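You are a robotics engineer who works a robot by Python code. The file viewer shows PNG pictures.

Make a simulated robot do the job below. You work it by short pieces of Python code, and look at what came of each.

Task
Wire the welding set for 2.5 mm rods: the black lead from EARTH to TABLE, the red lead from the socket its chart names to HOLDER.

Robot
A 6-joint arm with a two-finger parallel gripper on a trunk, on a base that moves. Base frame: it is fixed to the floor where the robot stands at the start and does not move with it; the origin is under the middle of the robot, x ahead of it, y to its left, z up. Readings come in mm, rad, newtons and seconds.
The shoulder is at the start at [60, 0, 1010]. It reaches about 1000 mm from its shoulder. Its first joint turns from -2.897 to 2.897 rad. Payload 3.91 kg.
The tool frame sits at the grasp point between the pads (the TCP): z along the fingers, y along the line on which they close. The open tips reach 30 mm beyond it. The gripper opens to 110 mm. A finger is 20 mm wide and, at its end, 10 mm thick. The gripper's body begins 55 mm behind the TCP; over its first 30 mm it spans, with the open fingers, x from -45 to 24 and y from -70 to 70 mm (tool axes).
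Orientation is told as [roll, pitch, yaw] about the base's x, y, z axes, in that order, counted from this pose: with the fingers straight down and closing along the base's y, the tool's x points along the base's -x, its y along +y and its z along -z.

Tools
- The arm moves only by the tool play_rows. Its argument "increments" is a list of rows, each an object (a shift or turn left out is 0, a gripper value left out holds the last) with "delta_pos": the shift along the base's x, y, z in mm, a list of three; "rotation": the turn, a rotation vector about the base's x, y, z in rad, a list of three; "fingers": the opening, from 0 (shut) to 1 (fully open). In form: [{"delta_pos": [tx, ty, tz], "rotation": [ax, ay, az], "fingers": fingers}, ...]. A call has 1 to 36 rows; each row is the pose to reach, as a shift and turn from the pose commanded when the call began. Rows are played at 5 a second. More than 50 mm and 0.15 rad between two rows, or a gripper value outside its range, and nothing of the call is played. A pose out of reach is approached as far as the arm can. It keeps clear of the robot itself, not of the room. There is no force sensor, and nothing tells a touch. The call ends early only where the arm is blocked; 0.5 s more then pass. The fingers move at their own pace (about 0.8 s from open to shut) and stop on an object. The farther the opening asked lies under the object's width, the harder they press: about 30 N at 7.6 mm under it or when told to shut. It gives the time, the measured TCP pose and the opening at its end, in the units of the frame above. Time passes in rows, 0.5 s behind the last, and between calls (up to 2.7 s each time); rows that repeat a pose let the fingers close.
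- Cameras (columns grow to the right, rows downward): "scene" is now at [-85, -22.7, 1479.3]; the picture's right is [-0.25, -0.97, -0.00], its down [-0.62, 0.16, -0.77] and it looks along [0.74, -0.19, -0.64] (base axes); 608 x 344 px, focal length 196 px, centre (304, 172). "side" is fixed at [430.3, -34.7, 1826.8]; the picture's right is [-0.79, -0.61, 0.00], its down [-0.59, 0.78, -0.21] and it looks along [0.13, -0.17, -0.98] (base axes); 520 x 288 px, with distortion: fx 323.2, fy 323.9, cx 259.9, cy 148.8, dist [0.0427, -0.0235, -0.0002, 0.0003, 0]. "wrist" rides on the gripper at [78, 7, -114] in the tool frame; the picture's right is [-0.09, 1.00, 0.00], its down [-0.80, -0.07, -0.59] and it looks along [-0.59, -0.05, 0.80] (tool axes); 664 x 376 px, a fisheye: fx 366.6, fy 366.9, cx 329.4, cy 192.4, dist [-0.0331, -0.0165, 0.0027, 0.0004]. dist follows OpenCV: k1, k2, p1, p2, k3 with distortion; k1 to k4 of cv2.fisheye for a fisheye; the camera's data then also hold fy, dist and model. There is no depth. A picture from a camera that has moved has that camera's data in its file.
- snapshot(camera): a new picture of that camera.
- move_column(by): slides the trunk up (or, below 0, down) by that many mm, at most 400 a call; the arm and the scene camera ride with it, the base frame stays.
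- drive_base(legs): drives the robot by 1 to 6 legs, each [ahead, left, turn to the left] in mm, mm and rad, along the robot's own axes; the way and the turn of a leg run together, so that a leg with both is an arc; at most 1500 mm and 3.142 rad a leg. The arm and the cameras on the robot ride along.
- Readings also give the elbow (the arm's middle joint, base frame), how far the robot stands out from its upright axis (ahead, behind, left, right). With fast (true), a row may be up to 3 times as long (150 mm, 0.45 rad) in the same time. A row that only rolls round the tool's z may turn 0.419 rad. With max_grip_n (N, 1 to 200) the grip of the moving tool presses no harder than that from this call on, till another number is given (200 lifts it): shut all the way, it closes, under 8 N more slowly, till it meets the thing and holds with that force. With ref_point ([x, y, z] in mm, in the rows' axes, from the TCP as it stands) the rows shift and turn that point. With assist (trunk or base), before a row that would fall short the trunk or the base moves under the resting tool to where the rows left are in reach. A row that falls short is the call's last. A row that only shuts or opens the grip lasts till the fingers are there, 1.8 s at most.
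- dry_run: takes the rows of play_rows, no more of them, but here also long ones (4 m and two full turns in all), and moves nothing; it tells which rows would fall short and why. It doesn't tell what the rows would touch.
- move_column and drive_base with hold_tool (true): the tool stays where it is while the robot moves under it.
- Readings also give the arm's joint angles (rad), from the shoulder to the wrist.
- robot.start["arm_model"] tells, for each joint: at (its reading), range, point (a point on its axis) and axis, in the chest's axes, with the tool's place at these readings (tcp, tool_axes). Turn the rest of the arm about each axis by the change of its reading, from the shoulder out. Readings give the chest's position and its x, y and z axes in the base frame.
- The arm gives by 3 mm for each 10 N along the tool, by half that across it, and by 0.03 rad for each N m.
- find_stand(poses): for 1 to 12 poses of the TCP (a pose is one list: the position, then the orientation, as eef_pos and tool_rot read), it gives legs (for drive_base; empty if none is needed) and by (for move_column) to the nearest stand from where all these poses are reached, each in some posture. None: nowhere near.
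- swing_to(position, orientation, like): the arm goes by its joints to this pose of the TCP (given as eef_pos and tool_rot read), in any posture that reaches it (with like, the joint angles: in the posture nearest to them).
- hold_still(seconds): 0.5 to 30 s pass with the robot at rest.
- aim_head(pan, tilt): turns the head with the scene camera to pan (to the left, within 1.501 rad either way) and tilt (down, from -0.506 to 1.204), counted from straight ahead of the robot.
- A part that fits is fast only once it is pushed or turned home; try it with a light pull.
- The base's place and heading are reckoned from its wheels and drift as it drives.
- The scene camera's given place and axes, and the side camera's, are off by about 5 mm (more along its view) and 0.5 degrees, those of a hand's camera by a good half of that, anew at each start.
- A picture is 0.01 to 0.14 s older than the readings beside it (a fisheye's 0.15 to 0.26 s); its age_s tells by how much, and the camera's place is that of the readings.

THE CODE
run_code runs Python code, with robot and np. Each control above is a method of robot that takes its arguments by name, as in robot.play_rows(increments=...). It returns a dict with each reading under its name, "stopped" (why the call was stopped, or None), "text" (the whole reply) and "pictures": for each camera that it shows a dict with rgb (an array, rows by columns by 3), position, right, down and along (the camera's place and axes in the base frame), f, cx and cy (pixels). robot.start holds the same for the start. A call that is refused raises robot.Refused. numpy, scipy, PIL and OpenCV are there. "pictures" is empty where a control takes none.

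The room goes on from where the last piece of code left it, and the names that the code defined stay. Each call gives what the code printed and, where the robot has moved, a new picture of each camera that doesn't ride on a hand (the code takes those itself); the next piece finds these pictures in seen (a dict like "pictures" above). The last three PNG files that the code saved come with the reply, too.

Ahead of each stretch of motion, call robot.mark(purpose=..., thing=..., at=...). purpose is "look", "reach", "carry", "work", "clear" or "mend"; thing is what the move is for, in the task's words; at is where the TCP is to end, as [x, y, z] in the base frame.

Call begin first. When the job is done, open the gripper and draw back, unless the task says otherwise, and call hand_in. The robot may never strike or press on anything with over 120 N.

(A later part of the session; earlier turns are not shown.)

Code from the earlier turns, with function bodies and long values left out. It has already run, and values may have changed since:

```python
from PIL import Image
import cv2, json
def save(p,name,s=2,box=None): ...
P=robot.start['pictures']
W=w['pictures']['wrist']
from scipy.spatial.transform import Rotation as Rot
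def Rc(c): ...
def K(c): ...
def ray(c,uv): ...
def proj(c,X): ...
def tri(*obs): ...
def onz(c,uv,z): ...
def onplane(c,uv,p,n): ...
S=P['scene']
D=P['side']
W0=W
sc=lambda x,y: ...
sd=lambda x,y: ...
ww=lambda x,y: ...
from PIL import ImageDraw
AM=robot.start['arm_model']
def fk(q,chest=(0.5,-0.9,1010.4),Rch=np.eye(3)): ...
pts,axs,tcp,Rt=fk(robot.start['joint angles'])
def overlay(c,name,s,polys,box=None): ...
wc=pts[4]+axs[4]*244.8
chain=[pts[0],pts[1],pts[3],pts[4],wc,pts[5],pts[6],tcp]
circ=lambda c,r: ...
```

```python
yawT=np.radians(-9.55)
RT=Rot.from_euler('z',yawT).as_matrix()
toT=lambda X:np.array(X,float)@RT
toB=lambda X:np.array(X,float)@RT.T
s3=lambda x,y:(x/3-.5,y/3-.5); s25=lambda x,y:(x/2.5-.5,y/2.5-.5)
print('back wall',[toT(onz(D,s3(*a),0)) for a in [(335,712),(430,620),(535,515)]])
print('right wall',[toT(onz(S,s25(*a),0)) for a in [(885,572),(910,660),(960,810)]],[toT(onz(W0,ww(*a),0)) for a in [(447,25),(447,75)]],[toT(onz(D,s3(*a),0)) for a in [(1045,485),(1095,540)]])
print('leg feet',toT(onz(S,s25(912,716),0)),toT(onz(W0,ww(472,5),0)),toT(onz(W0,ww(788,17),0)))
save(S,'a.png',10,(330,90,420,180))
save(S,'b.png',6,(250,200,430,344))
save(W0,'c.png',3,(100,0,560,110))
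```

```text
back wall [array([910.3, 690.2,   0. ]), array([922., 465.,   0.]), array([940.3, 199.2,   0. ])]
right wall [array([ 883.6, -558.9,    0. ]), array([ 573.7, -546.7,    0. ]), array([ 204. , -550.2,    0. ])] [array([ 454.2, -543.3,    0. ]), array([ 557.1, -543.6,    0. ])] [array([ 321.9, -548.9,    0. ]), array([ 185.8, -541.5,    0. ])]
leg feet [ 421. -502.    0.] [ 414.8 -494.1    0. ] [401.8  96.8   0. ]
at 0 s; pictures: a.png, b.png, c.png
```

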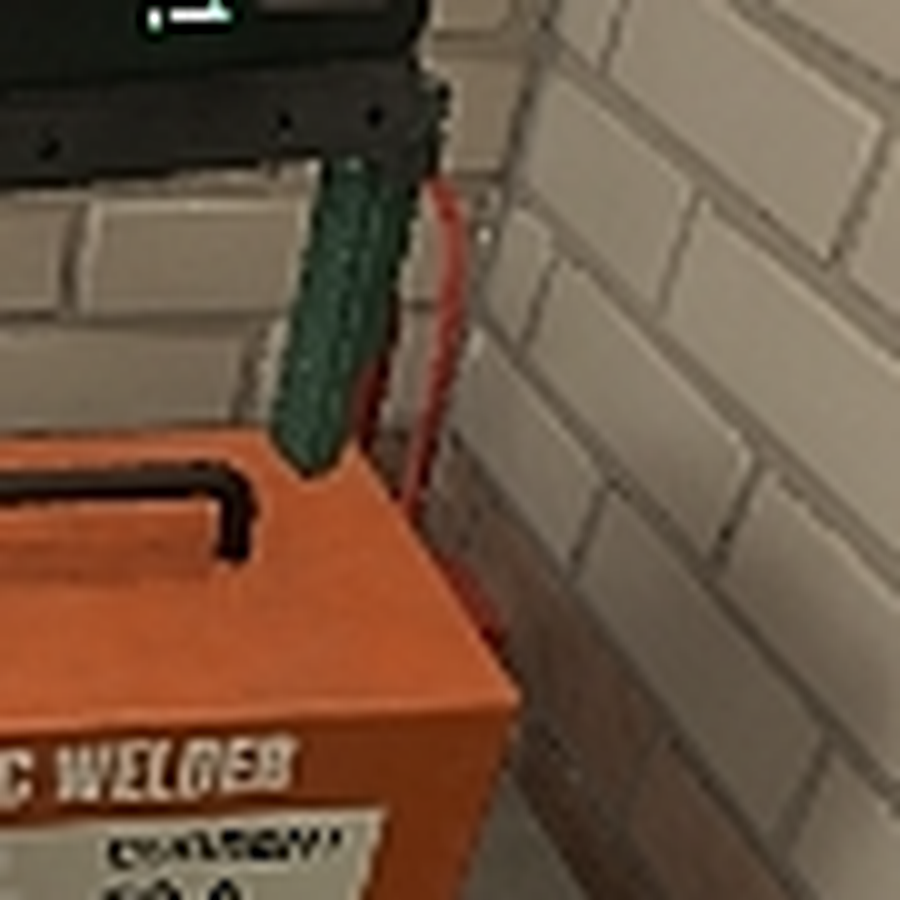

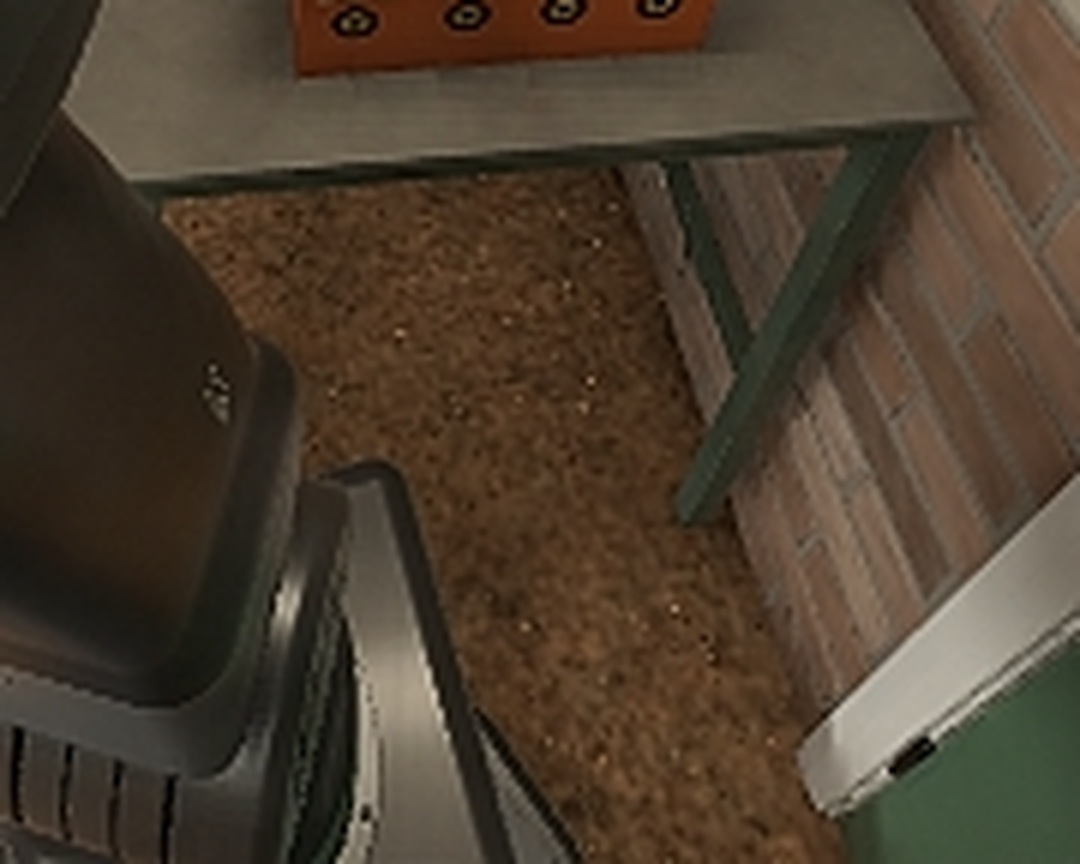

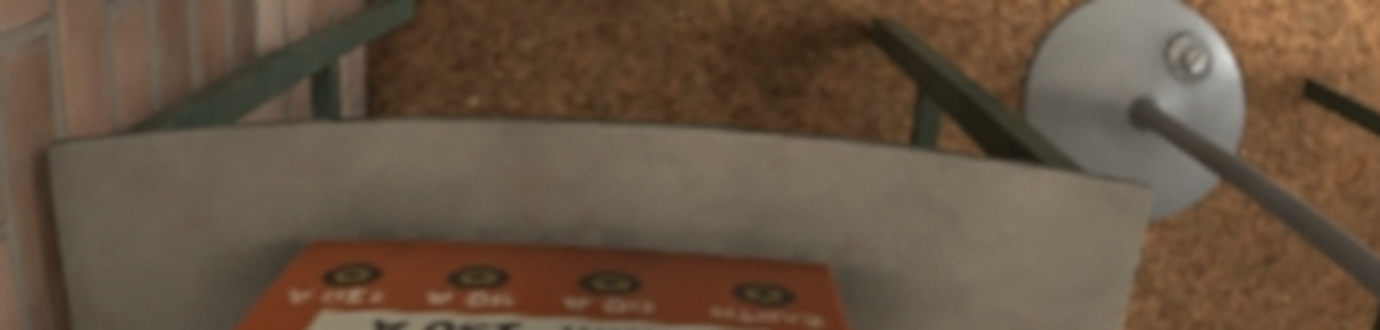

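```python
from scipy.optimize import least_squares
print('plate',[toT(onz(D,s3(1045,752),z)) for z in (700,830)],tri((D,s3(1050,755)),(S,(250+385/6,200+465/6))))
R0=np.diag([-1.,1,-1])
def Rtool(yaw,tilt,roll=0):  # table frame; yaw = pin direction, tilt = fingers lean toward the pin, roll>0: hand leans to the plug's left
    return Rot.from_euler('z',yaw,degrees=True).as_matrix()@Rot.from_euler('x',-roll,degrees=True).as_matrix()@Rot.from_euler('y',-tilt,degrees=True).as_matrix()@R0
AP=np.array(AM['point']);AA=np.array(AM['axis']);AA=AA/np.maximum(np.linalg.norm(AA,axis=1,keepdims=True),1e-9);AT=np.array(AM['at'])
SK=[np.array([[0,-a[2],a[1]],[a[2],0,-a[0]],[-a[1],a[0],0]]) for a in AA];SK2=[s@s for s in SK]
TC=np.array(AM['tcp']);TA=np.array(AM['tool_axes']).T
def fkc(q):
    R=np.eye(3);t=np.zeros(3);pts=[];axs=[]
    for i in range(7):
        pts.append(R@AP[i]+t);axs.append(R@AA[i])
        d=q[i]-AT[i];Ri=np.eye(3)+np.sin(d)*SK[i]+(1-np.cos(d))*SK2[i]
        t=t+R@(AP[i]-Ri@AP[i]);R=R@Ri
    return np.array(pts),np.array(axs),R@TC+t,R@TA
RG=np.array(AM['range']);IDX=[0,1,3,4,5,6]
def chestT(st): return np.array([st[0],st[1],st[3]],float),Rot.from_euler('z',st[2],degrees=True).as_matrix()
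def ik(p,R,st,q0=None):
    c,Rh=chestT(st);p=Rh.T@(p-c);R=Rh.T@R
    if q0 is None: q=np.array([-np.arctan2(p[1],p[0]-60)-.12,0.6,0,1.3,0,1.2,0]);
    else: q=np.array(q0,float)
    for it in range(80):
        pts,axs,t,Rt=fkc(q);e=np.r_[p-t,200*Rot.from_matrix(R@Rt.T).as_rotvec()]
        if np.linalg.norm(e)<.05:break
        J=np.array([np.r_[np.cross(axs[i],t-pts[i]),200*axs[i]] for i in IDX]).T
        dq=np.linalg.solve(J.T@J+25*np.eye(6),J.T@e);dq*=min(1,.4/np.abs(dq).max())
        q[IDX]+=dq
        if q0 is None: q[6]=(q[6]+np.pi)%(2*np.pi)-np.pi
        q=np.clip(q,RG[:,0],RG[:,1])
    return q,np.linalg.norm(e)
BOX={'welder':([450,-353,808],[643,-61,1076]),'handle':([537,-285,1076],[557,-130,1118]),'Tbox':([712,-5,808],[785,100,915]),'Hbox':([712,-500,808],[785,-415,922]),
 'Hcable':([742,-463,920],[860,-451,1170]),'post':([810,-480,808],[860,-435,1200]),'rwall':([-500,-700,0],[1000,-543,2500]),'bwall':([925,-700,0],[1100,900,2500]),'table':([380,-526,770],[910,123,808]),'fan':([250,300,750],[650,700,1250])}
def boxpts(lo,hi,n=(3,5,3)):
    return np.array(np.meshgrid(*[np.linspace(a,b,k) for a,b,k in zip(lo,hi,n)])).reshape(3,-1).T
def spheres(q,st):
    c,Rh=chestT(st);pts,axs,t,Rt=fkc(q);out={}
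    wc=pts[4]+axs[4]*244.8;fe=pts[4]-axs[4]*115
    L=lambda a,b,r,n=8:np.c_[np.linspace(a,b,n),np.full(n,r)]
    out['upper']=L(pts[1],pts[3],70,10);out['fore1']=L(fe,pts[4]+axs[4]*20,58);out['fore2']=L(pts[4]+axs[4]*20,wc,40,10)
    out['wrist']=np.r_[L(t-Rt[:,2]*120,t-Rt[:,2]*215,44,5)]
    Tl=lambda X,r:np.c_[X@Rt.T+t,np.full(len(X),r)]
    out['body']=np.r_[Tl(boxpts([-45,-70,-85],[24,70,-55],(4,9,2)),0),Tl(boxpts([-45,-66,-115],[30,66,-85],(4,9,2)),0)]
    out['cam']=Tl(np.array([[84,7,-124.],[60,7,-124]]),26)
    for k in out: out[k][:,:3]=out[k][:,:3]@Rh.T+c
    return out
def clear(q,st,full=False):
    res=[]
    for k,s in spheres(q,st).items():
        for b,(lo,hi) in BOX.items():
            dd=np.maximum(lo-s[:,:3],s[:,:3]-hi);d=np.linalg.norm(np.maximum(dd,0),axis=1)+np.minimum(dd.max(1),0)-s[:,3]
            res.append((round(float(d.min()),0),k,b))
    res.sort();return res if full else res[0]
def gp(G,yaw,tilt,roll=0,dep=21):
    R=Rtool(yaw,tilt,roll);return np.array(G,float)-R[:,2]*dep,R
poses={'b1 t28':gp([757,-272,819],-73,28),'b1 t0':gp([757,-272,819],-73,0),'b2 t0':gp([717,-279,819],-73,0,10),'TABLE0':gp([687,45,866],0,0,10),'TABLE28':gp([687,45,866],0,28),'EARTH':gp([425,-102,870],0,28),
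 'r2 t5':gp([816,-171,819],-44,5),'r1 t28':gp([846,-142,819],-40,28),'HOLDER':gp([687,-455,866],0,5),'90':gp([425,-246,870],0,28)}
for st in [(0,0,9.5,1125),(100,0,0,1125),(150,-80,0,1125),(200,-130,0,1125),(200,-200,0,1125),(0,-200,0,1125)]:
    print(st)
    for n,(p,R) in poses.items():
        q,e=ik(p,R,st);print('  ',n,np.round(np.degrees(q)),round(e),clear(q,st,True)[:3])
```

```text
plate [array([ 156.8, -107.2,  700. ]), array([188.4, -90.6, 830. ])] (array([ 163.2, -121.4,  821.6]), array([0.5, 0.5]))
(0, 0, 9.5, 1125)
   b1 t28 [ 20.  80.   0.  49. -37.  44.  88.] 0 [(-50.0, 'fore2', 'welder'), (-9.0, 'fore1', 'handle'), (-6.0, 'fore1', 'welder')]
   b1 t0 [27. 86.  0. 23.  0. 71. 56.] 0 [(-53.0, 'fore1', 'handle'), (-25.0, 'fore2', 'handle'), (-23.0, 'fore2', 'welder')]
   b2 t0 [26. 85.  0. 25. -6. 78. 58.] 0 [(-54.0, 'fore1', 'handle'), (-27.0, 'fore2', 'handle'), (-27.0, 'fore2', 'welder')]
   TABLE0 [ -3.  66.   0.  63. -12.  54.  20.] 0 [(19.0, 'body', 'Tbox'), (49.0, 'wrist', 'Tbox'), (54.0, 'body', 'welder')]
   TABLE28 [  10.   60.    0.   92. -124.   -0.  124.] 0 [(30.0, 'fore2', 'welder'), (36.0, 'body', 'welder'), (44.0, 'body', 'Tbox')]
   EARTH [  41.   49.    0.  117.  126.   17. -155.] 0 [(21.0, 'body', 'welder'), (47.0, 'wrist', 'welder'), (67.0, 'fore2', 'welder')]
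   r2 t5 [17. 88.  0. 19. -3. 69. 37.] 0 [(-28.0, 'fore1', 'welder'), (-24.0, 'fore2', 'welder'), (14.0, 'fore1', 'handle')]
   r1 t28 [ 12.  82.   0.  42. -29.  37.  58.] 0 [(8.0, 'fore1', 'welder'), (9.0, 'fore2', 'welder'), (14.0, 'cam', 'Tbox')]
   HOLDER [ 42.  84.   0.  18.   3.  74. -33.] 0 [(-27.0, 'fore1', 'handle'), (-18.0, 'fore2', 'handle'), (-5.0, 'fore2', 'welder')]
   90 [  51.   50.    0.  102.   73.   19. -110.] 0 [(21.0, 'body', 'welder'), (40.0, 'fore2', 'welder'), (47.0, 'wrist', 'welder')]
(100, 0, 0, 1125)
   b1 t28 [ 13.  70.   0.  76. -54.  30. 107.] 0 [(-43.0, 'fore2', 'welder'), (11.0, 'fore1', 'handle'), (12.0, 'fore2', 'handle')]
   b1 t0 [19. 73.  0. 54.  0. 53. 54.] 0 [(20.0, 'fore2', 'welder'), (22.0, 'fore1', 'handle'), (40.0, 'body', 'welder')]
   b2 t0 [19. 73.  0. 56. -7. 59. 58.] 0 [(12.0, 'fore2', 'welder'), (14.0, 'body', 'welder'), (18.0, 'fore1', 'handle')]
   TABLE0 [-16.  58.   0.  85. -15.  41.  27.] 0 [(19.0, 'body', 'Tbox'), (49.0, 'wrist', 'Tbox'), (54.0, 'body', 'welder')]
   TABLE28 [-16.  54.   0. 101.   7.  -5.   7.] 41 [(37.0, 'body', 'Tbox'), (58.0, 'body', 'welder'), (67.0, 'wrist', 'welder')]
   EARTH [ 48.  55.   0. 133. 141.  34. 169.] 0 [(21.0, 'body', 'welder'), (47.0, 'wrist', 'welder'), (100.0, 'fore2', 'welder')]
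   r2 t5 [ 8. 73.  0. 54. -4. 49. 38.] 0 [(32.0, 'fore2', 'welder'), (33.0, 'body', 'bwall'), (42.0, 'fore1', 'welder')]
   r1 t28 [  3.  72.   0.  72. -52.  21.  83.] 0 [(-3.0, 'fore2', 'welder'), (14.0, 'cam', 'Tbox'), (31.0, 'body', 'bwall')]
   HOLDER [ 36.  71.   0.  48.   4.  57. -38.] 0 [(17.0, 'body', 'Hcable'), (17.0, 'fore2', 'welder'), (18.0, 'body', 'rwall')]
   90 [  56.   49.    0.  113.   86.   23. -138.] 0 [(21.0, 'body', 'welder'), (47.0, 'wrist', 'welder'), (54.0, 'fore2', 'welder')]
(150, -80, 0, 1125)
   b1 t28 [  7.  66.   0.  91. -69.  27. 129.] 0 [(-38.0, 'fore2', 'welder'), (20.0, 'fore2', 'handle'), (24.0, 'body', 'welder')]
   b1 t0 [13. 66.  0. 72.  0. 42. 60.] 0 [(37.0, 'fore2', 'welder'), (40.0, 'body', 'welder'), (58.0, 'fore1', 'handle')]
   b2 t0 [13. 66.  0. 74. -7. 49. 65.] 0 [(14.0, 'body', 'welder'), (28.0, 'fore2', 'welder'), (53.0, 'wrist', 'welder')]
   TABLE0 [-26.  56.   0.  90. -14.  39.  38.] 0 [(19.0, 'body', 'Tbox'), (49.0, 'wrist', 'Tbox'), (54.0, 'body', 'welder')]
   TABLE28 [ -15.   51.    0.   98.  113.   -8. -100.] 0 [(36.0, 'body', 'welder'), (44.0, 'body', 'Tbox'), (57.0, 'fore2', 'welder')]
   EARTH [-24.  83.   0. 152.  11. -81.  19.] 0 [(21.0, 'body', 'welder'), (47.0, 'wrist', 'welder'), (59.0, 'upper', 'welder')]
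   r2 t5 [ 1. 67.  0. 69. -5. 40. 47.] 0 [(33.0, 'body', 'bwall'), (49.0, 'fore2', 'welder'), (69.0, 'fore1', 'welder')]
   r1 t28 [ -3.  68.   0.  85. -74.  19. 112.] 0 [(-20.0, 'fore2', 'welder'), (14.0, 'cam', 'Tbox'), (31.0, 'body', 'bwall')]
   HOLDER [ 33.  62.   0.  70.   4.  44. -36.] 0 [(17.0, 'body', 'Hcable'), (18.0, 'body', 'rwall'), (21.0, 'fore2', 'Hcable')]
   90 [ 65.  52.   0. 128. 116.  28. 172.] 24 [(14.0, 'body', 'welder'), (47.0, 'wrist', 'welder'), (92.0, 'fore2', 'welder')]
(200, -130, 0, 1125)
   b1 t28 [  4.  63.   0. 102. -82.  26. 147.] 0 [(-38.0, 'fore2', 'welder'), (24.0, 'body', 'welder'), (35.0, 'fore2', 'handle')]
   b1 t0 [ 9. 62.  0. 85.  0. 34. 64.] 0 [(40.0, 'body', 'welder'), (47.0, 'fore2', 'welder'), (70.0, 'cam', 'welder')]
   b2 t0 [ 8. 62.  0. 86. -6. 41. 70.] 0 [(14.0, 'body', 'welder'), (38.0, 'fore2', 'welder'), (53.0, 'wrist', 'welder')]
   TABLE0 [-34.  54.   0.  95. -14.  37.  46.] 0 [(19.0, 'body', 'Tbox'), (49.0, 'wrist', 'Tbox'), (54.0, 'body', 'welder')]
   TABLE28 [-27.  50.   0. 102. 100. -12. -76.] 0 [(36.0, 'body', 'welder'), (44.0, 'body', 'Tbox'), (62.0, 'wrist', 'welder')]
   EARTH [ -82.  118.    0.  152.   31. -115.   97.] 121 [(-40.0, 'upper', 'fan'), (-28.0, 'fore1', 'fan'), (12.0, 'body', 'welder')]
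   r2 t5 [-4. 64.  0. 81. -7. 32. 54.] 0 [(33.0, 'body', 'bwall'), (60.0, 'fore2', 'welder'), (74.0, 'wrist', 'bwall')]
   r1 t28 [ -6.  65.   0.  95. -90.  20. 133.] 0 [(-10.0, 'fore2', 'welder'), (14.0, 'cam', 'Tbox'), (31.0, 'body', 'bwall')]
   HOLDER [ 31.  57.   0.  84.   5.  35. -35.] 0 [(17.0, 'body', 'Hcable'), (18.0, 'body', 'rwall'), (22.0, 'fore2', 'Hcable')]
   90 [ 83.  66.   0. 141. 134.  40. 136.] 0 [(-26.0, 'upper', 'rwall'), (21.0, 'body', 'welder'), (30.0, 'fore1', 'rwall')]
(200, -200, 0, 1125)
   b1 t28 [ -6.  63.   0. 102. -73.  29. 148.] 0 [(-38.0, 'fore2', 'welder'), (24.0, 'body', 'welder'), (35.0, 'fore2', 'handle')]
   b1 t0 [ 1. 61.  0. 87.  0. 32. 72.] 0 [(40.0, 'body', 'welder'), (42.0, 'fore2', 'welder'), (70.0, 'cam', 'welder')]
   b2 t0 [ 0. 61.  0. 89. -5. 40. 76.] 0 [(14.0, 'body', 'welder'), (35.0, 'fore2', 'welder'), (53.0, 'wrist', 'welder')]
   TABLE0 [-41.  57.   0.  88. -11.  42.  50.] 0 [(19.0, 'body', 'Tbox'), (49.0, 'wrist', 'Tbox'), (54.0, 'body', 'welder')]
   TABLE28 [ -32.   54.    0.  113. -128.   18.  158.] 0 [(3.0, 'fore2', 'welder'), (36.0, 'body', 'welder'), (44.0, 'body', 'Tbox')]
   EARTH [-86.  74.   0. 145.  39. -49.  57.] 0 [(21.0, 'body', 'welder'), (39.0, 'upper', 'fan'), (47.0, 'wrist', 'welder')]
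   r2 t5 [-11.  64.   0.  81.  -8.  33.  62.] 0 [(33.0, 'body', 'bwall'), (53.0, 'fore2', 'welder'), (74.0, 'wrist', 'bwall')]
   r1 t28 [-16.  66.   0.  92. -77.  23. 128.] 0 [(-13.0, 'fore2', 'welder'), (14.0, 'cam', 'Tbox'), (31.0, 'body', 'bwall')]
   HOLDER [ 24.  54.   0.  92.   4.  30. -28.] 0 [(17.0, 'body', 'Hcable'), (18.0, 'body', 'rwall'), (23.0, 'wrist', 'Hcable')]
   90 [ -20.  118.    0.  152.   12. -115.   26.] 42 [(-116.0, 'upper', 'welder'), (-105.0, 'fore1', 'welder'), (-87.0, 'fore2', 'welder')]
(0, -200, 0, 1125)
   b1 t28 [ -7.  77.   0.  56. -38.  49. 106.] 0 [(-59.0, 'fore2', 'welder'), (-33.0, 'fore2', 'handle'), (-32.0, 'fore1', 'handle')]
   b1 t0 [ 1. 78.  0. 42.  0. 60. 72.] 0 [(-20.0, 'fore1', 'handle'), (-9.0, 'fore2', 'welder'), (-3.0, 'fore2', 'handle')]
   b2 t0 [ 0. 78.  0. 43. -3. 69. 74.] 0 [(-22.0, 'fore1', 'handle'), (-13.0, 'fore2', 'welder'), (-7.0, 'fore2', 'handle')]
   TABLE0 [-30.  72.   0.  48. -10.  65.  34.] 0 [(19.0, 'body', 'Tbox'), (49.0, 'wrist', 'Tbox'), (54.0, 'body', 'welder')]
   TABLE28 [-29.  64.   0.  81. -52.  17.  77.] 0 [(36.0, 'body', 'welder'), (44.0, 'body', 'Tbox'), (61.0, 'fore2', 'welder')]
   EARTH [-30.  50.   0. 119.  47. -19. -18.] 0 [(21.0, 'body', 'welder'), (47.0, 'wrist', 'welder'), (75.0, 'fore2', 'welder')]
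   r2 t5 [-8. 84.  0. 28. -4. 65. 54.] 0 [(-42.0, 'fore1', 'handle'), (-18.0, 'fore2', 'welder'), (-12.0, 'fore2', 'handle')]
   r1 t28 [-15.  83.   0.  40. -33.  45.  76.] 0 [(-36.0, 'fore2', 'welder'), (-22.0, 'fore1', 'welder'), (-5.0, 'fore1', 'handle')]
   HOLDER [ 17.  68.   0.  54.   2.  52. -18.] 0 [(12.0, 'fore2', 'welder'), (17.0, 'body', 'Hcable'), (18.0, 'body', 'rwall')]
   90 [ -4.  52.   0. 128.   4. -28.  -0.] 0 [(21.0, 'body', 'welder'), (47.0, 'wrist', 'welder'), (91.0, 'fore2', 'welder')]
at 0 s; pictures: none, as the robot has not moved
```

```python
poses={'b1 t15':gp([755,-266,819],-73,15),'b1 t15r5':gp([755,-266,819],-73,15,5),'b1 t20r5':gp([755,-266,819],-73,20,5),'b2 t0':gp([717,-279,819],-73,0,0),'b2 t0r5':gp([717,-279,819],-73,0,5),'b2 t15r5':gp([715,-273,819],-73,15,5),'TABLE0':gp([687,45,866],0,0,0),
 'r2 t10':gp([816,-171,819],-44,10),'r1 t15':gp([842,-138,819],-40,15),'r1 t20':gp([842,-138,819],-40,20),'HOLDER':gp([687,-455,866],0,10,0),'HOLDER r5':gp([687,-455,866],0,10,5)}
for st in [(130,-70,9.55,1120),(190,-170,9.55,1120),(190,-170,9.55,1090),(220,-200,9.55,1120)]:
    print(st)
    for n,(p,R) in poses.items():
        q,e=ik(p,R,st);print('  ',n,np.round(np.degrees(q)),round(e),clear(q,st,True)[:3])
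for st in [(0,-170,9.55,1120),(-50,-170,9.55,1120),(0,-170,9.55,1010),(0,-60,9.55,1120),(0,0,9.55,1120)]:
    print(st)
    for n,v in (('E',-102),('90',-246)):
      for roll in (0,25):
        p,R=gp([417,v,870],0,17,roll)
        q,e=ik(p,R,st);print('  ',n,roll,np.round(np.degrees(q)),round(e),clear(q,st,True)[:3])
tcp0=np.array(robot.start['eef_pos'])
bx=lambda lo,hi:[np.array([[x,y,z] for x,y in [(lo[0],lo[1]),(hi[0],lo[1]),(hi[0],hi[1]),(lo[0],hi[1]),(lo[0],lo[1])]])@R0.T+tcp0 for z in (lo[2],hi[2])]
overlay(S,'a.png',10,bx([-45,-70,-85],[24,70,-55])+bx([-10,55,0],[10,65,30])+bx([-10,-65,0],[10,-55,30]),(295,50,395,150))
```

```text
'welder'), (51.0, 'wrist', 'Tbox')]
   r2 t10 [ 11.  68.   0.  68. -11.  37.  51.] 0 [(30.0, 'fore2', 'welder'), (38.0, 'body', 'bwall'), (60.0, 'fore1', 'handle')]
   r1 t15 [  8.  69.   0.  68. -19.  33.  57.] 0 [(20.0, 'body', 'bwall'), (28.0, 'fore2', 'welder'), (30.0, 'cam', 'Tbox')]
   r1 t20 [  7.  68.   0.  73. -31.  27.  69.] 0 [(12.0, 'fore2', 'welder'), (20.0, 'cam', 'Tbox'), (26.0, 'body', 'bwall')]
   HOLDER [ 44.  63.   0.  66.   8.  43. -40.] 0 [(18.0, 'body', 'rwall'), (21.0, 'fore2', 'welder'), (24.0, 'body', 'Hcable')]
   HOLDER r5 [ 43.  62.   0.  70.   2.  37. -35.] 0 [(4.0, 'fore2', 'welder'), (23.0, 'body', 'Hbox'), (24.0, 'body', 'Hcable')]
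(190, -170, 9.55, 1120)
   b1 t15 [  9.  61.   0.  95. -38.  24. 108.] 0 [(-9.0, 'fore2', 'welder'), (30.0, 'body', 'welder'), (50.0, 'wrist', 'welder')]
   b1 t15r5 [  8.  62.   0.  91. -31.  31. 101.] 0 [(9.0, 'fore2', 'welder'), (38.0, 'body', 'welder'), (65.0, 'fore1', 'handle')]
   b1 t20r5 [  7.  63.   0.  94. -43.  31. 114.] 0 [(-6.0, 'fore2', 'welder'), (36.0, 'body', 'welder'), (55.0, 'fore2', 'handle')]
   b2 t0 [16. 59.  0. 91.  0. 30. 66.] 0 [(0.0, 'body', 'welder'), (16.0, 'fore2', 'welder'), (30.0, 'cam', 'welder')]
   b2 t0r5 [15. 60.  0. 89. -3. 36. 70.] 0 [(7.0, 'body', 'welder'), (25.0, 'fore2', 'welder'), (42.0, 'cam', 'welder')]
   b2 t15r5 [ 10.  60.   0.  99. -38.  26. 108.] 0 [(-22.0, 'fore2', 'welder'), (-2.0, 'body', 'welder'), (28.0, 'cam', 'welder')]
   TABLE0 [-23.  53.   0.  92.   0.  35.  33.] 0 [(27.0, 'body', 'Tbox'), (41.0, 'body', 'welder'), (51.0, 'wrist', 'Tbox')]
   r2 t10 [  1.  63.   0.  83. -17.  29.  67.] 0 [(36.0, 'fore2', 'welder'), (38.0, 'body', 'bwall'), (66.0, 'cam', 'Tbox')]
   r1 t15 [ -3.  65.   0.  82. -27.  27.  76.] 0 [(20.0, 'body', 'bwall'), (30.0, 'cam', 'Tbox'), (30.0, 'fore2', 'welder')]
   r1 t20 [ -3.  65.   0.  87. -45.  22.  94.] 0 [(8.0, 'fore2', 'welder'), (20.0, 'cam', 'Tbox'), (26.0, 'body', 'bwall')]
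   HOLDER [ 39.  54.   0.  88.  10.  29. -37.] 0 [(18.0, 'body', 'rwall'), (24.0, 'body', 'Hcable'), (26.0, 'fore2', 'welder')]
   HOLDER r5 [ 37.  54.   0.  92.   0.  23. -28.] 0 [(3.0, 'fore2', 'welder'), (23.0, 'body', 'Hbox'), (24.0, 'body', 'Hcable')]
(190, -170, 9.55, 1090)
   b1 t15 [  9.  57.   0.  95. -33.  27. 103.] 0 [(-10.0, 'fore2', 'welder'), (30.0, 'body', 'welder'), (48.0, 'fore2', 'handle')]
   b1 t15r5 [  8.  59.   0.  91. -29.  34.  98.] 0 [(6.0, 'fore2', 'welder'), (38.0, 'body', 'welder'), (55.0, 'fore1', 'handle')]
   b1 t20r5 [  7.  59.   0.  94. -40.  33. 110.] 0 [(-7.0, 'fore2', 'welder'), (36.0, 'body', 'welder'), (49.0, 'fore1', 'handle')]
   b2 t0 [16. 55.  0. 92.  0. 33. 66.] 0 [(-0.0, 'body', 'welder'), (12.0, 'fore2', 'welder'), (30.0, 'cam', 'welder')]
   b2 t0r5 [15. 57.  0. 89. -3. 39. 70.] 0 [(7.0, 'body', 'welder'), (21.0, 'fore2', 'welder'), (42.0, 'cam', 'welder')]
   b2 t15r5 [  9.  56.   0.  99. -34.  29. 103.] 0 [(-24.0, 'fore2', 'welder'), (-2.0, 'body', 'welder'), (28.0, 'cam', 'welder')]
   TABLE0 [-23.  50.   0.  92.   0.  38.  33.] 0 [(27.0, 'body', 'Tbox'), (41.0, 'body', 'welder'), (51.0, 'wrist', 'Tbox')]
   r2 t10 [  1.  60.   0.  84. -15.  31.  65.] 0 [(32.0, 'fore2', 'welder'), (38.0, 'body', 'bwall'), (63.0, 'upper', 'welder')]
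   r1 t15 [ -3.  61.   0.  82. -25.  29.  73.] 0 [(20.0, 'body', 'bwall'), (26.0, 'fore2', 'welder'), (30.0, 'cam', 'Tbox')]
   r1 t20 [ -3.  61.   0.  87. -40.  25.  89.] 0 [(6.0, 'fore2', 'welder'), (20.0, 'cam', 'Tbox'), (26.0, 'body', 'bwall')]
   HOLDER [ 39.  51.   0.  88.   9.  32. -36.] 0 [(18.0, 'body', 'rwall'), (23.0, 'fore2', 'welder'), (24.0, 'body', 'Hcable')]
   HOLDER r5 [ 37.  50.   0.  92.   0.  27. -28.] 0 [(2.0, 'fore2', 'welder'), (23.0, 'body', 'Hbox'), (24.0, 'body', 'Hcable')]
(220, -200, 9.55, 1120)
   b1 t15 [  6.  60.   0. 102. -45.  21. 119.] 0 [(-10.0, 'fore2', 'welder'), (30.0, 'body', 'welder'), (50.0, 'wrist', 'welder')]
   b1 t15r5 [  5.  61.   0.  97. -35.  28. 109.] 0 [(9.0, 'fore2', 'welder'), (38.0, 'body', 'welder'), (67.0, 'upper', 'welder')]
   b1 t20r5 [  4.  61.   0. 100. -48.  28. 122.] 0 [(-6.0, 'fore2', 'welder'), (36.0, 'body', 'welder'), (62.0, 'fore2', 'handle')]
   b2 t0 [13. 58.  0. 98.  0. 25. 70.] 0 [(0.0, 'body', 'welder'), (18.0, 'fore2', 'welder'), (30.0, 'cam', 'welder')]
   b2 t0r5 [12. 59.  0. 95. -3. 31. 73.] 0 [(7.0, 'body', 'welder'), (28.0, 'fore2', 'welder'), (42.0, 'cam', 'welder')]
   b2 t15r5 [  6.  59.   0. 105. -44.  23. 118.] 0 [(-27.0, 'fore2', 'welder'), (-2.0, 'body', 'welder'), (28.0, 'cam', 'welder')]
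   TABLE0 [-28.  53.   0.  94.   0.  33.  38.] 0 [(27.0, 'body', 'Tbox'), (41.0, 'body', 'welder'), (51.0, 'wrist', 'Tbox')]
   r2 t10 [ -3.  62.   0.  89. -20.  25.  74.] 0 [(37.0, 'fore2', 'welder'), (38.0, 'body', 'bwall'), (66.0, 'cam', 'Tbox')]
   r1 t15 [ -6.  63.   0.  88. -32.  24.  85.] 0 [(20.0, 'body', 'bwall'), (30.0, 'cam', 'Tbox'), (31.0, 'fore2', 'welder')]
   r1 t20 [ -6.  63.   0.  92. -53.  21. 105.] 0 [(10.0, 'fore2', 'welder'), (20.0, 'cam', 'Tbox'), (26.0, 'body', 'bwall')]
   HOLDER [ 37.  52.   0.  95.  11.  24. -38.] 0 [(18.0, 'body', 'rwall'), (24.0, 'body', 'Hcable'), (27.0, 'body', 'Hbox')]
   HOLDER r5 [ 35.  52.   0.  99.  -1.  18. -25.] 0 [(1.0, 'fore2', 'welder'), (23.0, 'body', 'Hbox'), (24.0, 'body', 'Hcable')]
(0, -170, 9.55, 1120)
   E 0 [-11.  46.   0. 116.  43.  -1. -23.] 30 [(9.0, 'body', 'welder'), (29.0, 'wrist', 'welder'), (43.0, 'fore2', 'welder')]
   E 25 [-16.  52.   0. 127. -99.  30. 120.] 0 [(12.0, 'body', 'welder'), (32.0, 'wrist', 'welder'), (92.0, 'body', 'table')]
   90 0 [ 14.  47.   0. 124.  -9.  -8.   5.] 0 [(12.0, 'body', 'welder'), (30.0, 'wrist', 'welder'), (64.0, 'fore2', 'welder')]
   90 25 [  18.   52.    0.  130. -137.   31.  125.] 0 [(12.0, 'body', 'welder'), (30.0, 'wrist', 'welder'), (92.0, 'body', 'table')]
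(-50, -170, 9.55, 1120)
   E 0 [-12.  48.   0. 115.   7.   2.  14.] 41 [(21.0, 'body', 'welder'), (38.0, 'wrist', 'welder'), (84.0, 'fore2', 'welder')]
   E 25 [-14.  53.   0. 120. -89.  29. 107.] 0 [(12.0, 'body', 'welder'), (32.0, 'wrist', 'welder'), (92.0, 'body', 'table')]
   90 0 [ 14.  48.   0. 112.  17.   4. -21.] 0 [(12.0, 'body', 'welder'), (30.0, 'wrist', 'welder'), (39.0, 'fore2', 'welder')]
   90 25 [  15.   52.    0.  124. -125.   27.  115.] 0 [(12.0, 'body', 'welder'), (30.0, 'wrist', 'welder'), (92.0, 'body', 'table')]
(0, -170, 9.55, 1010)
   E 0 [-12.  27.   0. 127. -32.  12.  52.] 0 [(12.0, 'body', 'welder'), (30.0, 'wrist', 'welder'), (107.0, 'cam', 'welder')]
   E 25 [-23.  33.   0. 126. -60.  35.  83.] 0 [(12.0, 'body', 'welder'), (32.0, 'wrist', 'welder'), (92.0, 'body', 'table')]
   90 0 [ 14.  26.   0. 120.   4.  16.  -8.] 0 [(12.0, 'body', 'welder'), (30.0, 'wrist', 'welder'), (51.0, 'fore2', 'welder')]
   90 25 [ 10.  30.   0. 133. -94.  24.  87.] 0 [(12.0, 'body', 'welder'), (30.0, 'wrist', 'welder'), (92.0, 'body', 'table')]
(0, -60, 9.55, 1120)
   E 0 [  7.  47.   0. 123.   6.  -7.  -4.] 0 [(12.0, 'body', 'welder'), (30.0, 'wrist', 'welder'), (59.0, 'fore2', 'welder')]
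   E 25 [  10.   52.    0.  131. -130.   31.  126.] 0 [(12.0, 'body', 'welder'), (32.0, 'wrist', 'welder'), (92.0, 'body', 'table')]
   90 0 [ 35.  47.   0. 108.  38.  12. -62.] 0 [(12.0, 'body', 'welder'), (12.0, 'fore2', 'welder'), (30.0, 'wrist', 'welder')]
   90 25 [  40.   52.    0.  125. -154.   27.  119.] 0 [(12.0, 'body', 'welder'), (30.0, 'wrist', 'welder'), (92.0, 'body', 'table')]
(0, 0, 9.55, 1120)
   E 0 [ 22.  46.   0. 114.  44.   5. -55.] 0 [(12.0, 'body', 'welder'), (14.0, 'fore2', 'welder'), (30.0, 'wrist', 'welder')]
   E 25 [  24.   52.    0.  130. -142.   31.  124.] 0 [(12.0, 'body', 'welder'), (32.0, 'wrist', 'welder'), (92.0, 'body', 'table')]
   90 0 [ 43.  48.   0. 103.  34.  17. -64.] 0 [(11.0, 'fore2', 'welder'), (12.0, 'body', 'welder'), (30.0, 'wrist', 'welder')]
   90 25 [  50.   52.    0.  120. -161.   22.  117.] 0 [(12.0, 'body', 'welder'), (30.0, 'wrist', 'welder'), (92.0, 'body', 'table')]
at 0 s; pictures: a.png
```

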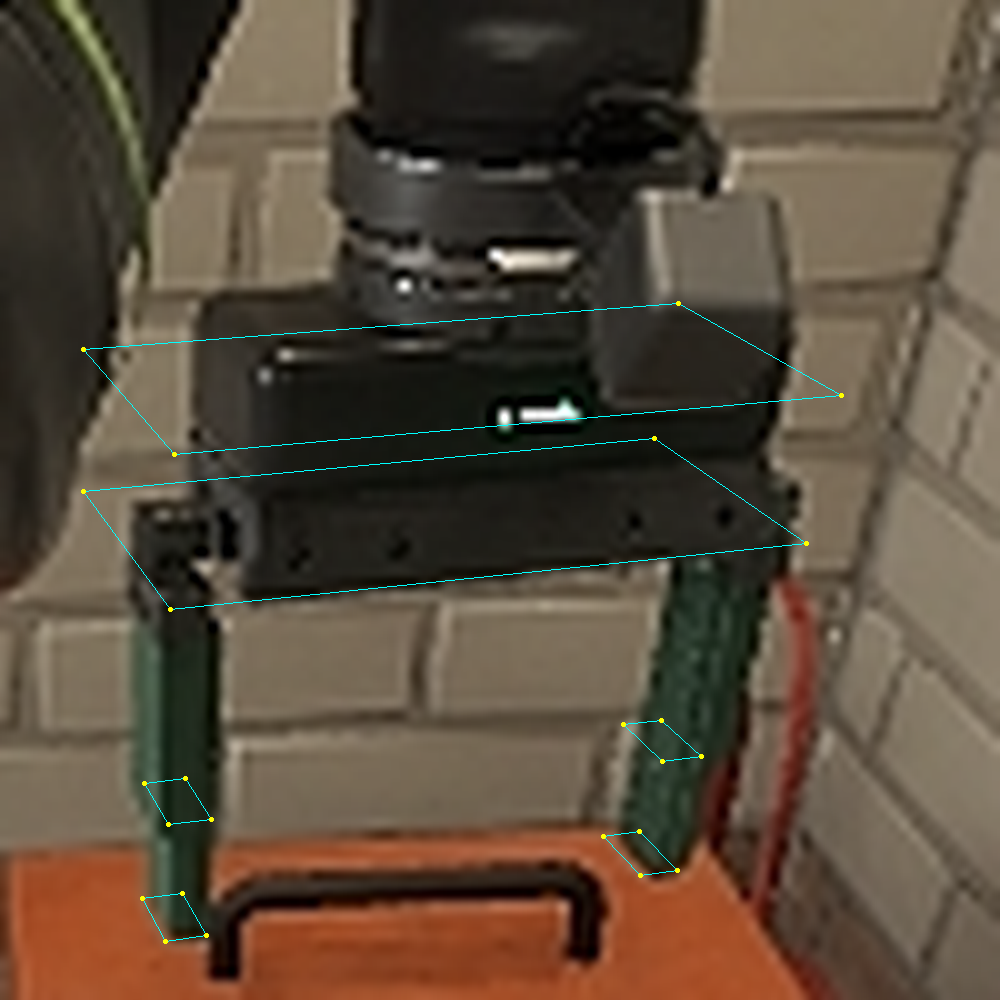

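```python
from scipy.spatial.transform import Slerp
last=robot.start
def Rof(r): return Rot.from_euler('xyz',r['tool_rot']).as_matrix()@R0
def state(r=None):
    r=r or last; return toT(r['eef_pos']),RT.T@Rof(r)
def stand(r=None):
    r=r or last;c=toT(r['chest position']);a=r['chest axes'][0];return (c[0],c[1],np.degrees(np.arctan2(a[1],a[0])-yawT),c[2])
def ytr(R):
    e=Rot.from_matrix(R@R0.T).as_euler('ZXY',degrees=True);return np.array([e[0],-e[2],-e[1]])
def rep(r=None):
    r=r or last;p,R=state(r);print('t',r['time'],'stop',r['stopped'],'tcpT',p,'yaw/tilt/roll',ytr(R),'w',r['width'],'q',np.degrees(r['joint angles']),'stand',np.array(stand(r)))
def camT(c):
    c=dict(c)
    for k in('position','right','down','along'):c[k]=toT(c[k])
    return c
shots={}
def shot(name,cam='wrist'):
    c=camT(robot.snapshot(camera=cam)['pictures'][cam]);c['tool']=state();c['w']=last['width'];shots[name]=c;return c
def drive_to(u,v):
    global last
    s=stand();d=np.array([u-s[0],v-s[1],0]);d=Rot.from_euler('z',-s[2],degrees=True).apply(d)
    last=robot.drive_base(legs=[[float(d[0]),float(d[1]),0.]]);rep()
shots['w0']=camT(W0);shots['w0']['tool']=state();shots['w0']['w']=110.1;shots['s0']=camT(S);shots['d0']=camT(D)
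robot.mark(purpose='reach',thing='black lead',at=[float(x) for x in toB([717,-279,840])])
last=robot.move_column(by=110);rep()
drive_to(160,-122)
print(last['text'])
c=shot('w1');save(c,'a.png',2)
```

```text
t 1.8 stop None tcpT [ 326.2 -149.7 1380.2] yaw/tilt/roll [ 9.5 -0.1 -0.1] w 110.1 q [ 28.2  -1.1   0.   77.2   0.  103.9 -28.2] stand [  -1.8    0.4    9.6 1118.2]
t 3.8 stop None tcpT [ 490.5 -273.2 1380.1] yaw/tilt/roll [ 9.5  0.1 -0. ] w 110.1 q [ 28.2  -1.1   0.   77.1   0.  103.9 -28.2] stand [ 164.3 -121.4    9.4 1118.5]
time: 3.8
eef_pos: [438.4, -350.8, 1380.1]
tool_rot: [0.0, -0.002, -0.001]
width: 110.1
joint angles: [0.492, -0.019, 0.0, 1.346, 0.0, 1.813, -0.492]
elbow: [152.3, -120.8, 1548.8]
trunk travel left (down, up): [-534.0, 6.0]
robot x, y, heading: [142.2, -143.8, -0.004]
stands out: [377.0, 280.0, 280.0, 280.0]
chest position: [141.9, -147.0, 1118.5]
chest axes: [[1.0, -0.003, -0.0001], [0.003, 1.0, 0.0005], [0.0001, -0.0005, 1.0]]
head pan, tilt: [-0.257, 0.693]
at 4 s; pictures: scene, side, a.png
```

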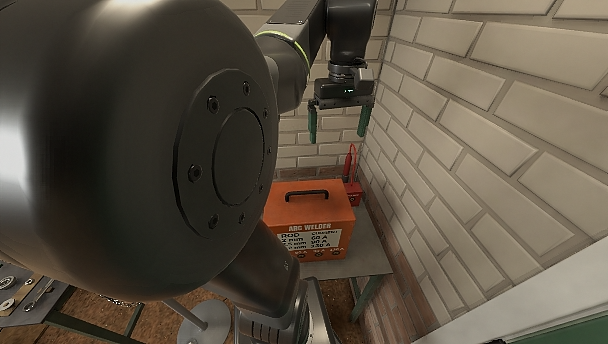

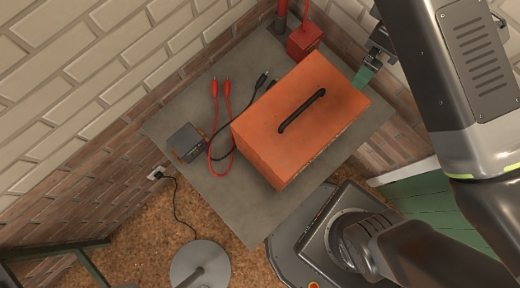

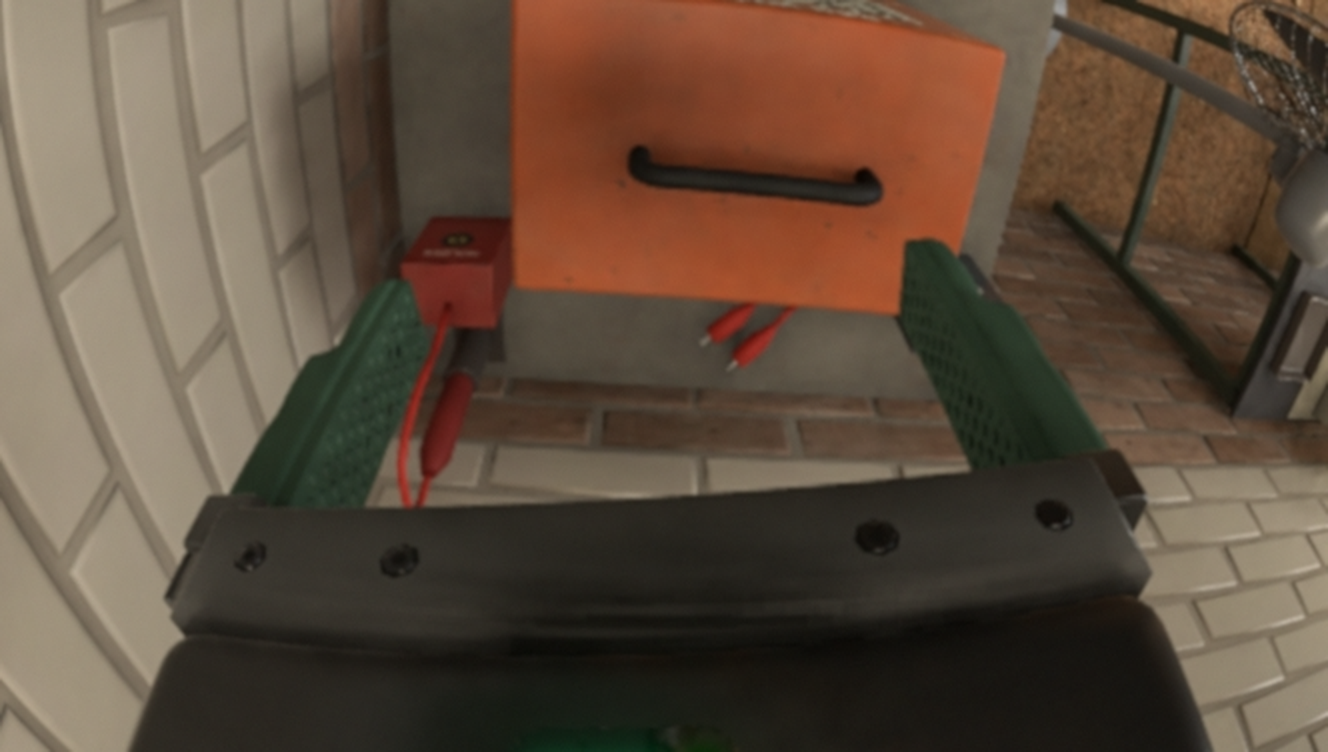

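```python
from scipy.interpolate import PchipInterpolator
shots['s1']=camT(seen['scene'])
cmd=None  # commanded pose in table frame
def plan(wps,vmax=42,amax=0.125,ease=2.5,start=None):
    p0,Rs=start or cmd or state()
    Ps=[p0]+[np.array(w[0],float) for w in wps];Rr=[Rs]+[w[1] for w in wps]
    F=[fing]+[None]*len(wps)
    for i,w in enumerate(wps):F[i+1]=w[2] if len(w)>2 and w[2] is not None else F[i]
    rv=[Rot.from_matrix(R@Rs.T).as_rotvec() for R in Rr]
    seg=[max(np.linalg.norm(Ps[i+1]-Ps[i])/vmax,Rot.from_matrix(Rr[i+1]@Rr[i].T).magnitude()/amax,1e-3) for i in range(len(wps))]
    s=np.r_[0,np.cumsum(seg)];f=PchipInterpolator(s,np.c_[Ps,rv,F])
    ss=np.linspace(0,s[-1],600);Y=f(ss);Rm=Rot.from_rotvec(Y[:,3:6])
    dl=np.maximum(np.linalg.norm(np.diff(Y[:,:3],axis=0),axis=1)/vmax,(Rm[1:]*Rm[:-1].inv()).magnitude()/amax)+1e-9
    L=np.r_[0,np.cumsum(dl)];n=max(2,int(np.ceil(L[-1]+ease)))
    t=np.arange(n)+.5;v=np.minimum(1,np.minimum(t,n-t)/max(ease,.5));x=np.cumsum(v)/v.sum()*L[-1]
    Y=f(np.interp(x,L,ss))
    return [(y[:3],Rot.from_rotvec(y[3:6]).as_matrix()@Rs,float(np.clip(y[6],0,1))) for y in Y]
def rows_of(path):
    p0,Rs=cmd or state()
    return [{'delta_pos':[float(x) for x in toB(p-p0)],'rotation':[float(x) for x in toB(Rot.from_matrix(R@Rs.T).as_rotvec())],'fingers':f} for p,R,f in path]
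def check(path,verbose=True,st=None,q=None):
    st=st or stand();q=np.array(last['joint angles']) if q is None else q;worst=[]
    for i,(p,R,f) in enumerate(path):
        q,e=ik(p,R,st,q);c=clear(q,st);worst.append(c)
        if verbose:print(i,p,ytr(R),round(f*110),np.round(np.degrees(q)),round(e),c)
    return min(worst)
def play(path,**kw):
    global last,cmd,fing
    last=robot.play_rows(increments=rows_of(path),**kw)
    cmd=(path[-1][0].copy(),path[-1][1].copy());fing=path[-1][2]
    if last['stopped']: cmd=None;print(last['text'])
    rep()
fing=1.0
_sp=spheres
def spheres(q,st):
    out=_sp(q,st);c,Rh=chestT(st);pts,axs,t,Rt=fkc(q)
    X=np.r_[boxpts([-45,-59,-85],[24,59,-55],(4,9,2)),boxpts([-45,-59,-115],[30,59,-85],(4,9,2))]
    out['body']=np.c_[(X@Rt.T+t)@Rh.T+c,np.zeros(len(X))];return out
path=plan([([715,-190,1190],Rtool(-35,0),0.6)])
print(check(path))
print(robot.dry_run(increments=rows_of(path))['text'])
```

```text
0 [ 496.4 -271.  1375.1] [ 8.3  0.1 -0. ] 109 [ 28.  -0.   0.  77.   0. 103. -27.] 0 (160.0, 'upper', 'welder')
1 [ 514.2 -264.4 1360.1] [ 4.8  0.1 -0. ] 105 [ 26.   1.   0.  78.   0. 100. -21.] 0 (160.0, 'upper', 'welder')
2 [ 543.7 -253.5 1335.1] [-1.   0.1 -0. ] 100 [ 23.   4.   0.  80.   0.  96. -12.] 0 (160.0, 'upper', 'welder')
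3 [ 573.2 -242.5 1310.1] [-6.9  0.1 -0. ] 94 [20.  7.  0. 80.  0. 92. -4.] 0 (160.0, 'upper', 'welder')
4 [ 602.8 -231.6 1285. ] [-12.8   0.1  -0. ] 88 [18. 11.  0. 81.  0. 88.  5.] 0 (160.0, 'upper', 'welder')
5 [ 632.3 -220.7 1260. ] [-18.6   0.   -0. ] 82 [16. 15.  0. 80.  0. 85. 12.] 0 (160.0, 'upper', 'welder')
6 [ 661.8 -209.7 1235. ] [-24.5   0.   -0. ] 76 [14. 19.  0. 79.  0. 82. 20.] 0 (160.0, 'upper', 'welder')
7 [ 691.4 -198.8 1210. ] [-30.3   0.   -0. ] 71 [12. 24.  0. 77.  0. 79. 28.] 0 (160.0, 'upper', 'welder')
8 [ 709.1 -192.2 1195. ] [-33.8   0.   -0. ] 67 [11. 26.  0. 76.  0. 78. 32.] 0 (146.0, 'body', 'bwall')
9 [ 715. -190. 1190.] [-35.  -0.  -0.] 66 [11. 27.  0. 75.  0. 77. 33.] 0 (139.0, 'body', 'bwall')
(139.0, 'body', 'bwall')
every row is in reach
at 4 s; pictures: scene, side
```

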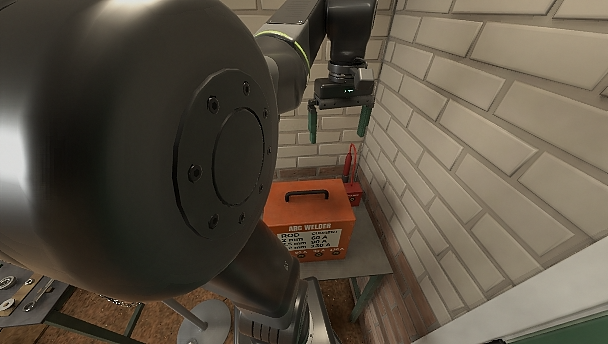

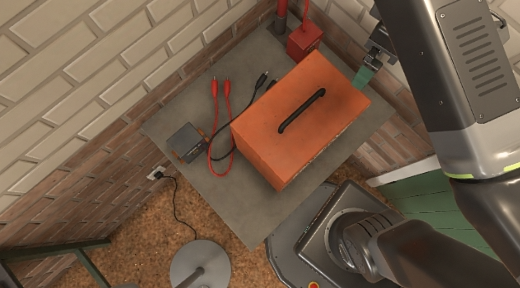

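```python
path=plan([([725,-195,1170],Rtool(-42,0),0.55)])
robot.mark(purpose='reach',thing='black lead',at=[float(x) for x in toB([717,-279,840])])
play(path)
c=shot('w2');save(c,'a.png',2)
```

```text
t 6.9 stop None tcpT [ 725.4 -194.3 1169.4] yaw/tilt/roll [-41.9  -0.2   0.1] w 59.9 q [11.4 29.6  0.  75.3 -0.1 75.1 40. ] stand [ 165.2 -122.3    9.4 1120.2]
at 7 s; pictures: scene, side, a.png
```

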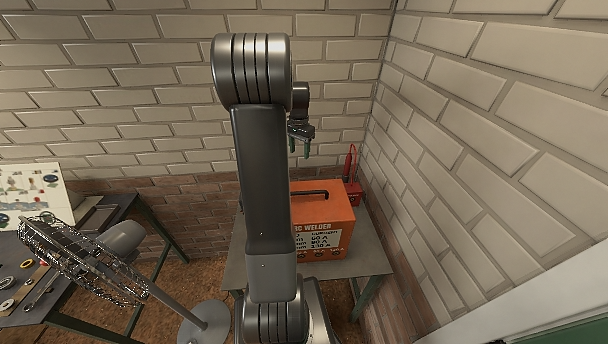

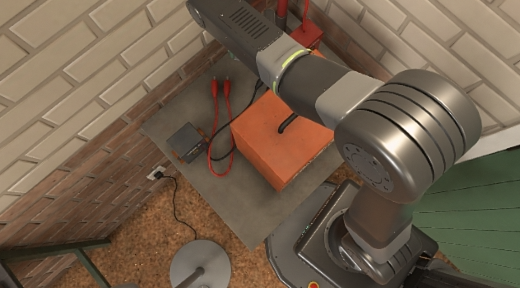

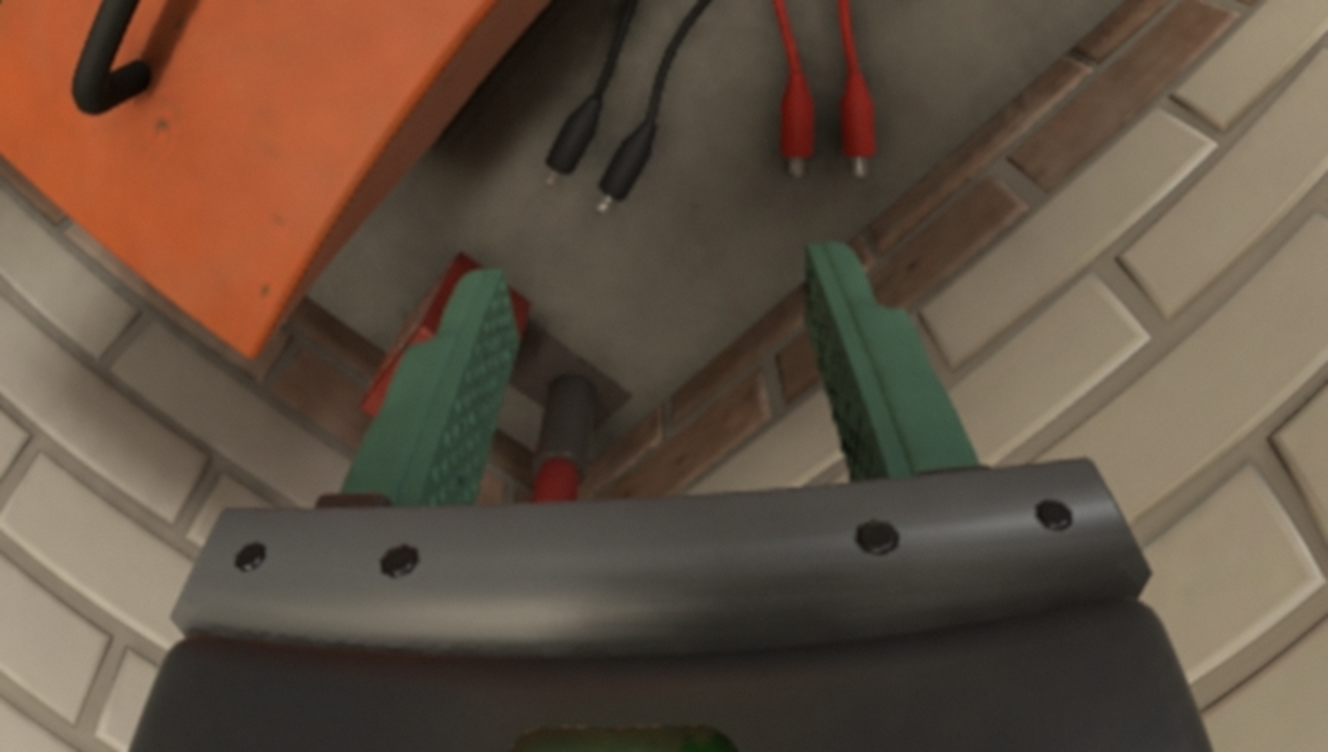

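```python
shots['s2']=camT(seen['scene']);shots['d2']=camT(seen['side'])
w1,w2,d0,w0=shots['w1'],shots['w2'],shots['d0'],shots['w0']
print('r1 tip',tri((w2,ww(861,176)),(w1,ww(729,372))),tri((w2,ww(861,176)),(d0,sd(378,305))))
print('r2 tip',tri((w2,ww(797,177)),(w1,ww(701,347))),tri((w2,ww(797,177)),(d0,sd(430,308))))
print('b1 tip',tri((w2,ww(602,211)),(d0,sd(590,286))))
print('b2 tip',tri((w2,ww(549,184)),(d0,sd(632,313))))
print('welder BR top',tri((w2,ww(254,360)),(w1,ww(516,288))),tri((w2,ww(254,360)),(d0,sd(785,195))))
print('welder FL top',tri((w1,ww(1005,50)),(w0,ww(805,350))))
print('HOLDER',tri((w1,ww(458,240)),(d0,sd(765,201))))
for n,a in [('b1tip',(602,211)),('b1f',(611,193)),('b1b',(651,118)),('b2tip',(549,184)),('b2f',(559,166)),('b2b',(597,96)),('r1f',(860,152)),('r1b',(855,70)),('r2f',(797,152)),('r2b',(797,72))]: print(n,onz(w2,ww(*a),819))
print('welder back bottom',onz(w2,ww(432,148),812),onz(w2,ww(550,3),812),'top',onz(w2,ww(490,5),1075),onz(w2,ww(254,360),1075))
save(w2,'a.png',6,(250,0,460,120))
save(shots['s2'],'b.png',10,(270,70,340,170))
save(shots['d2'],'c.png',4,(170,0,400,170))
```

```text
r1 tip (array([ 885.2, -162.5,  819.1]), array([0.9, 0.9])) (array([ 861.2, -160.1,  862.1]), array([4.5, 4.5]))
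r2 tip (array([ 857.4, -196.7,  812.8]), array([0.2, 0.2])) (array([ 845.9, -195.6,  827.9]), array([5.4, 5.4]))
b1 tip (array([ 796.2, -338.6,  731.4]), array([0.9, 0.9]))
b2 tip (array([ 746.1, -342.6,  748.3]), array([0.8, 0.8]))
welder BR top (array([ 652.3, -356. , 1067.7]), array([0.3, 0.3])) (array([ 649.7, -365.9, 1055.6]), array([2.5, 2.5]))
welder FL top (array([ 451.7,  -61.9, 1070.5]), array([0.8, 0.8]))
HOLDER (array([ 707.9, -444.6,  875.6]), array([2.9, 2.9]))
b1tip [ 776.4 -305.9  819. ]
b1f [ 772.1 -291.7  819. ]
b1b [ 755.8 -234.1  819. ]
b2tip [ 736.3 -314.8  819. ]
b2f [ 733.  -300.2  819. ]
b2b [ 719.8 -246.3  819. ]
r1f [ 872.  -152.1  819. ]
r1b [ 826.2 -116.   819. ]
r2f [ 841.7 -183.8  819. ]
r2b [ 800.9 -145.3  819. ]
welder back bottom [ 656.8 -349.6  812. ] [ 655.5 -219.6  812. ] top [ 651.7 -184.9 1075. ] [ 653.1 -348.9 1075. ]
at 7 s; pictures: a.png, b.png, c.png
```

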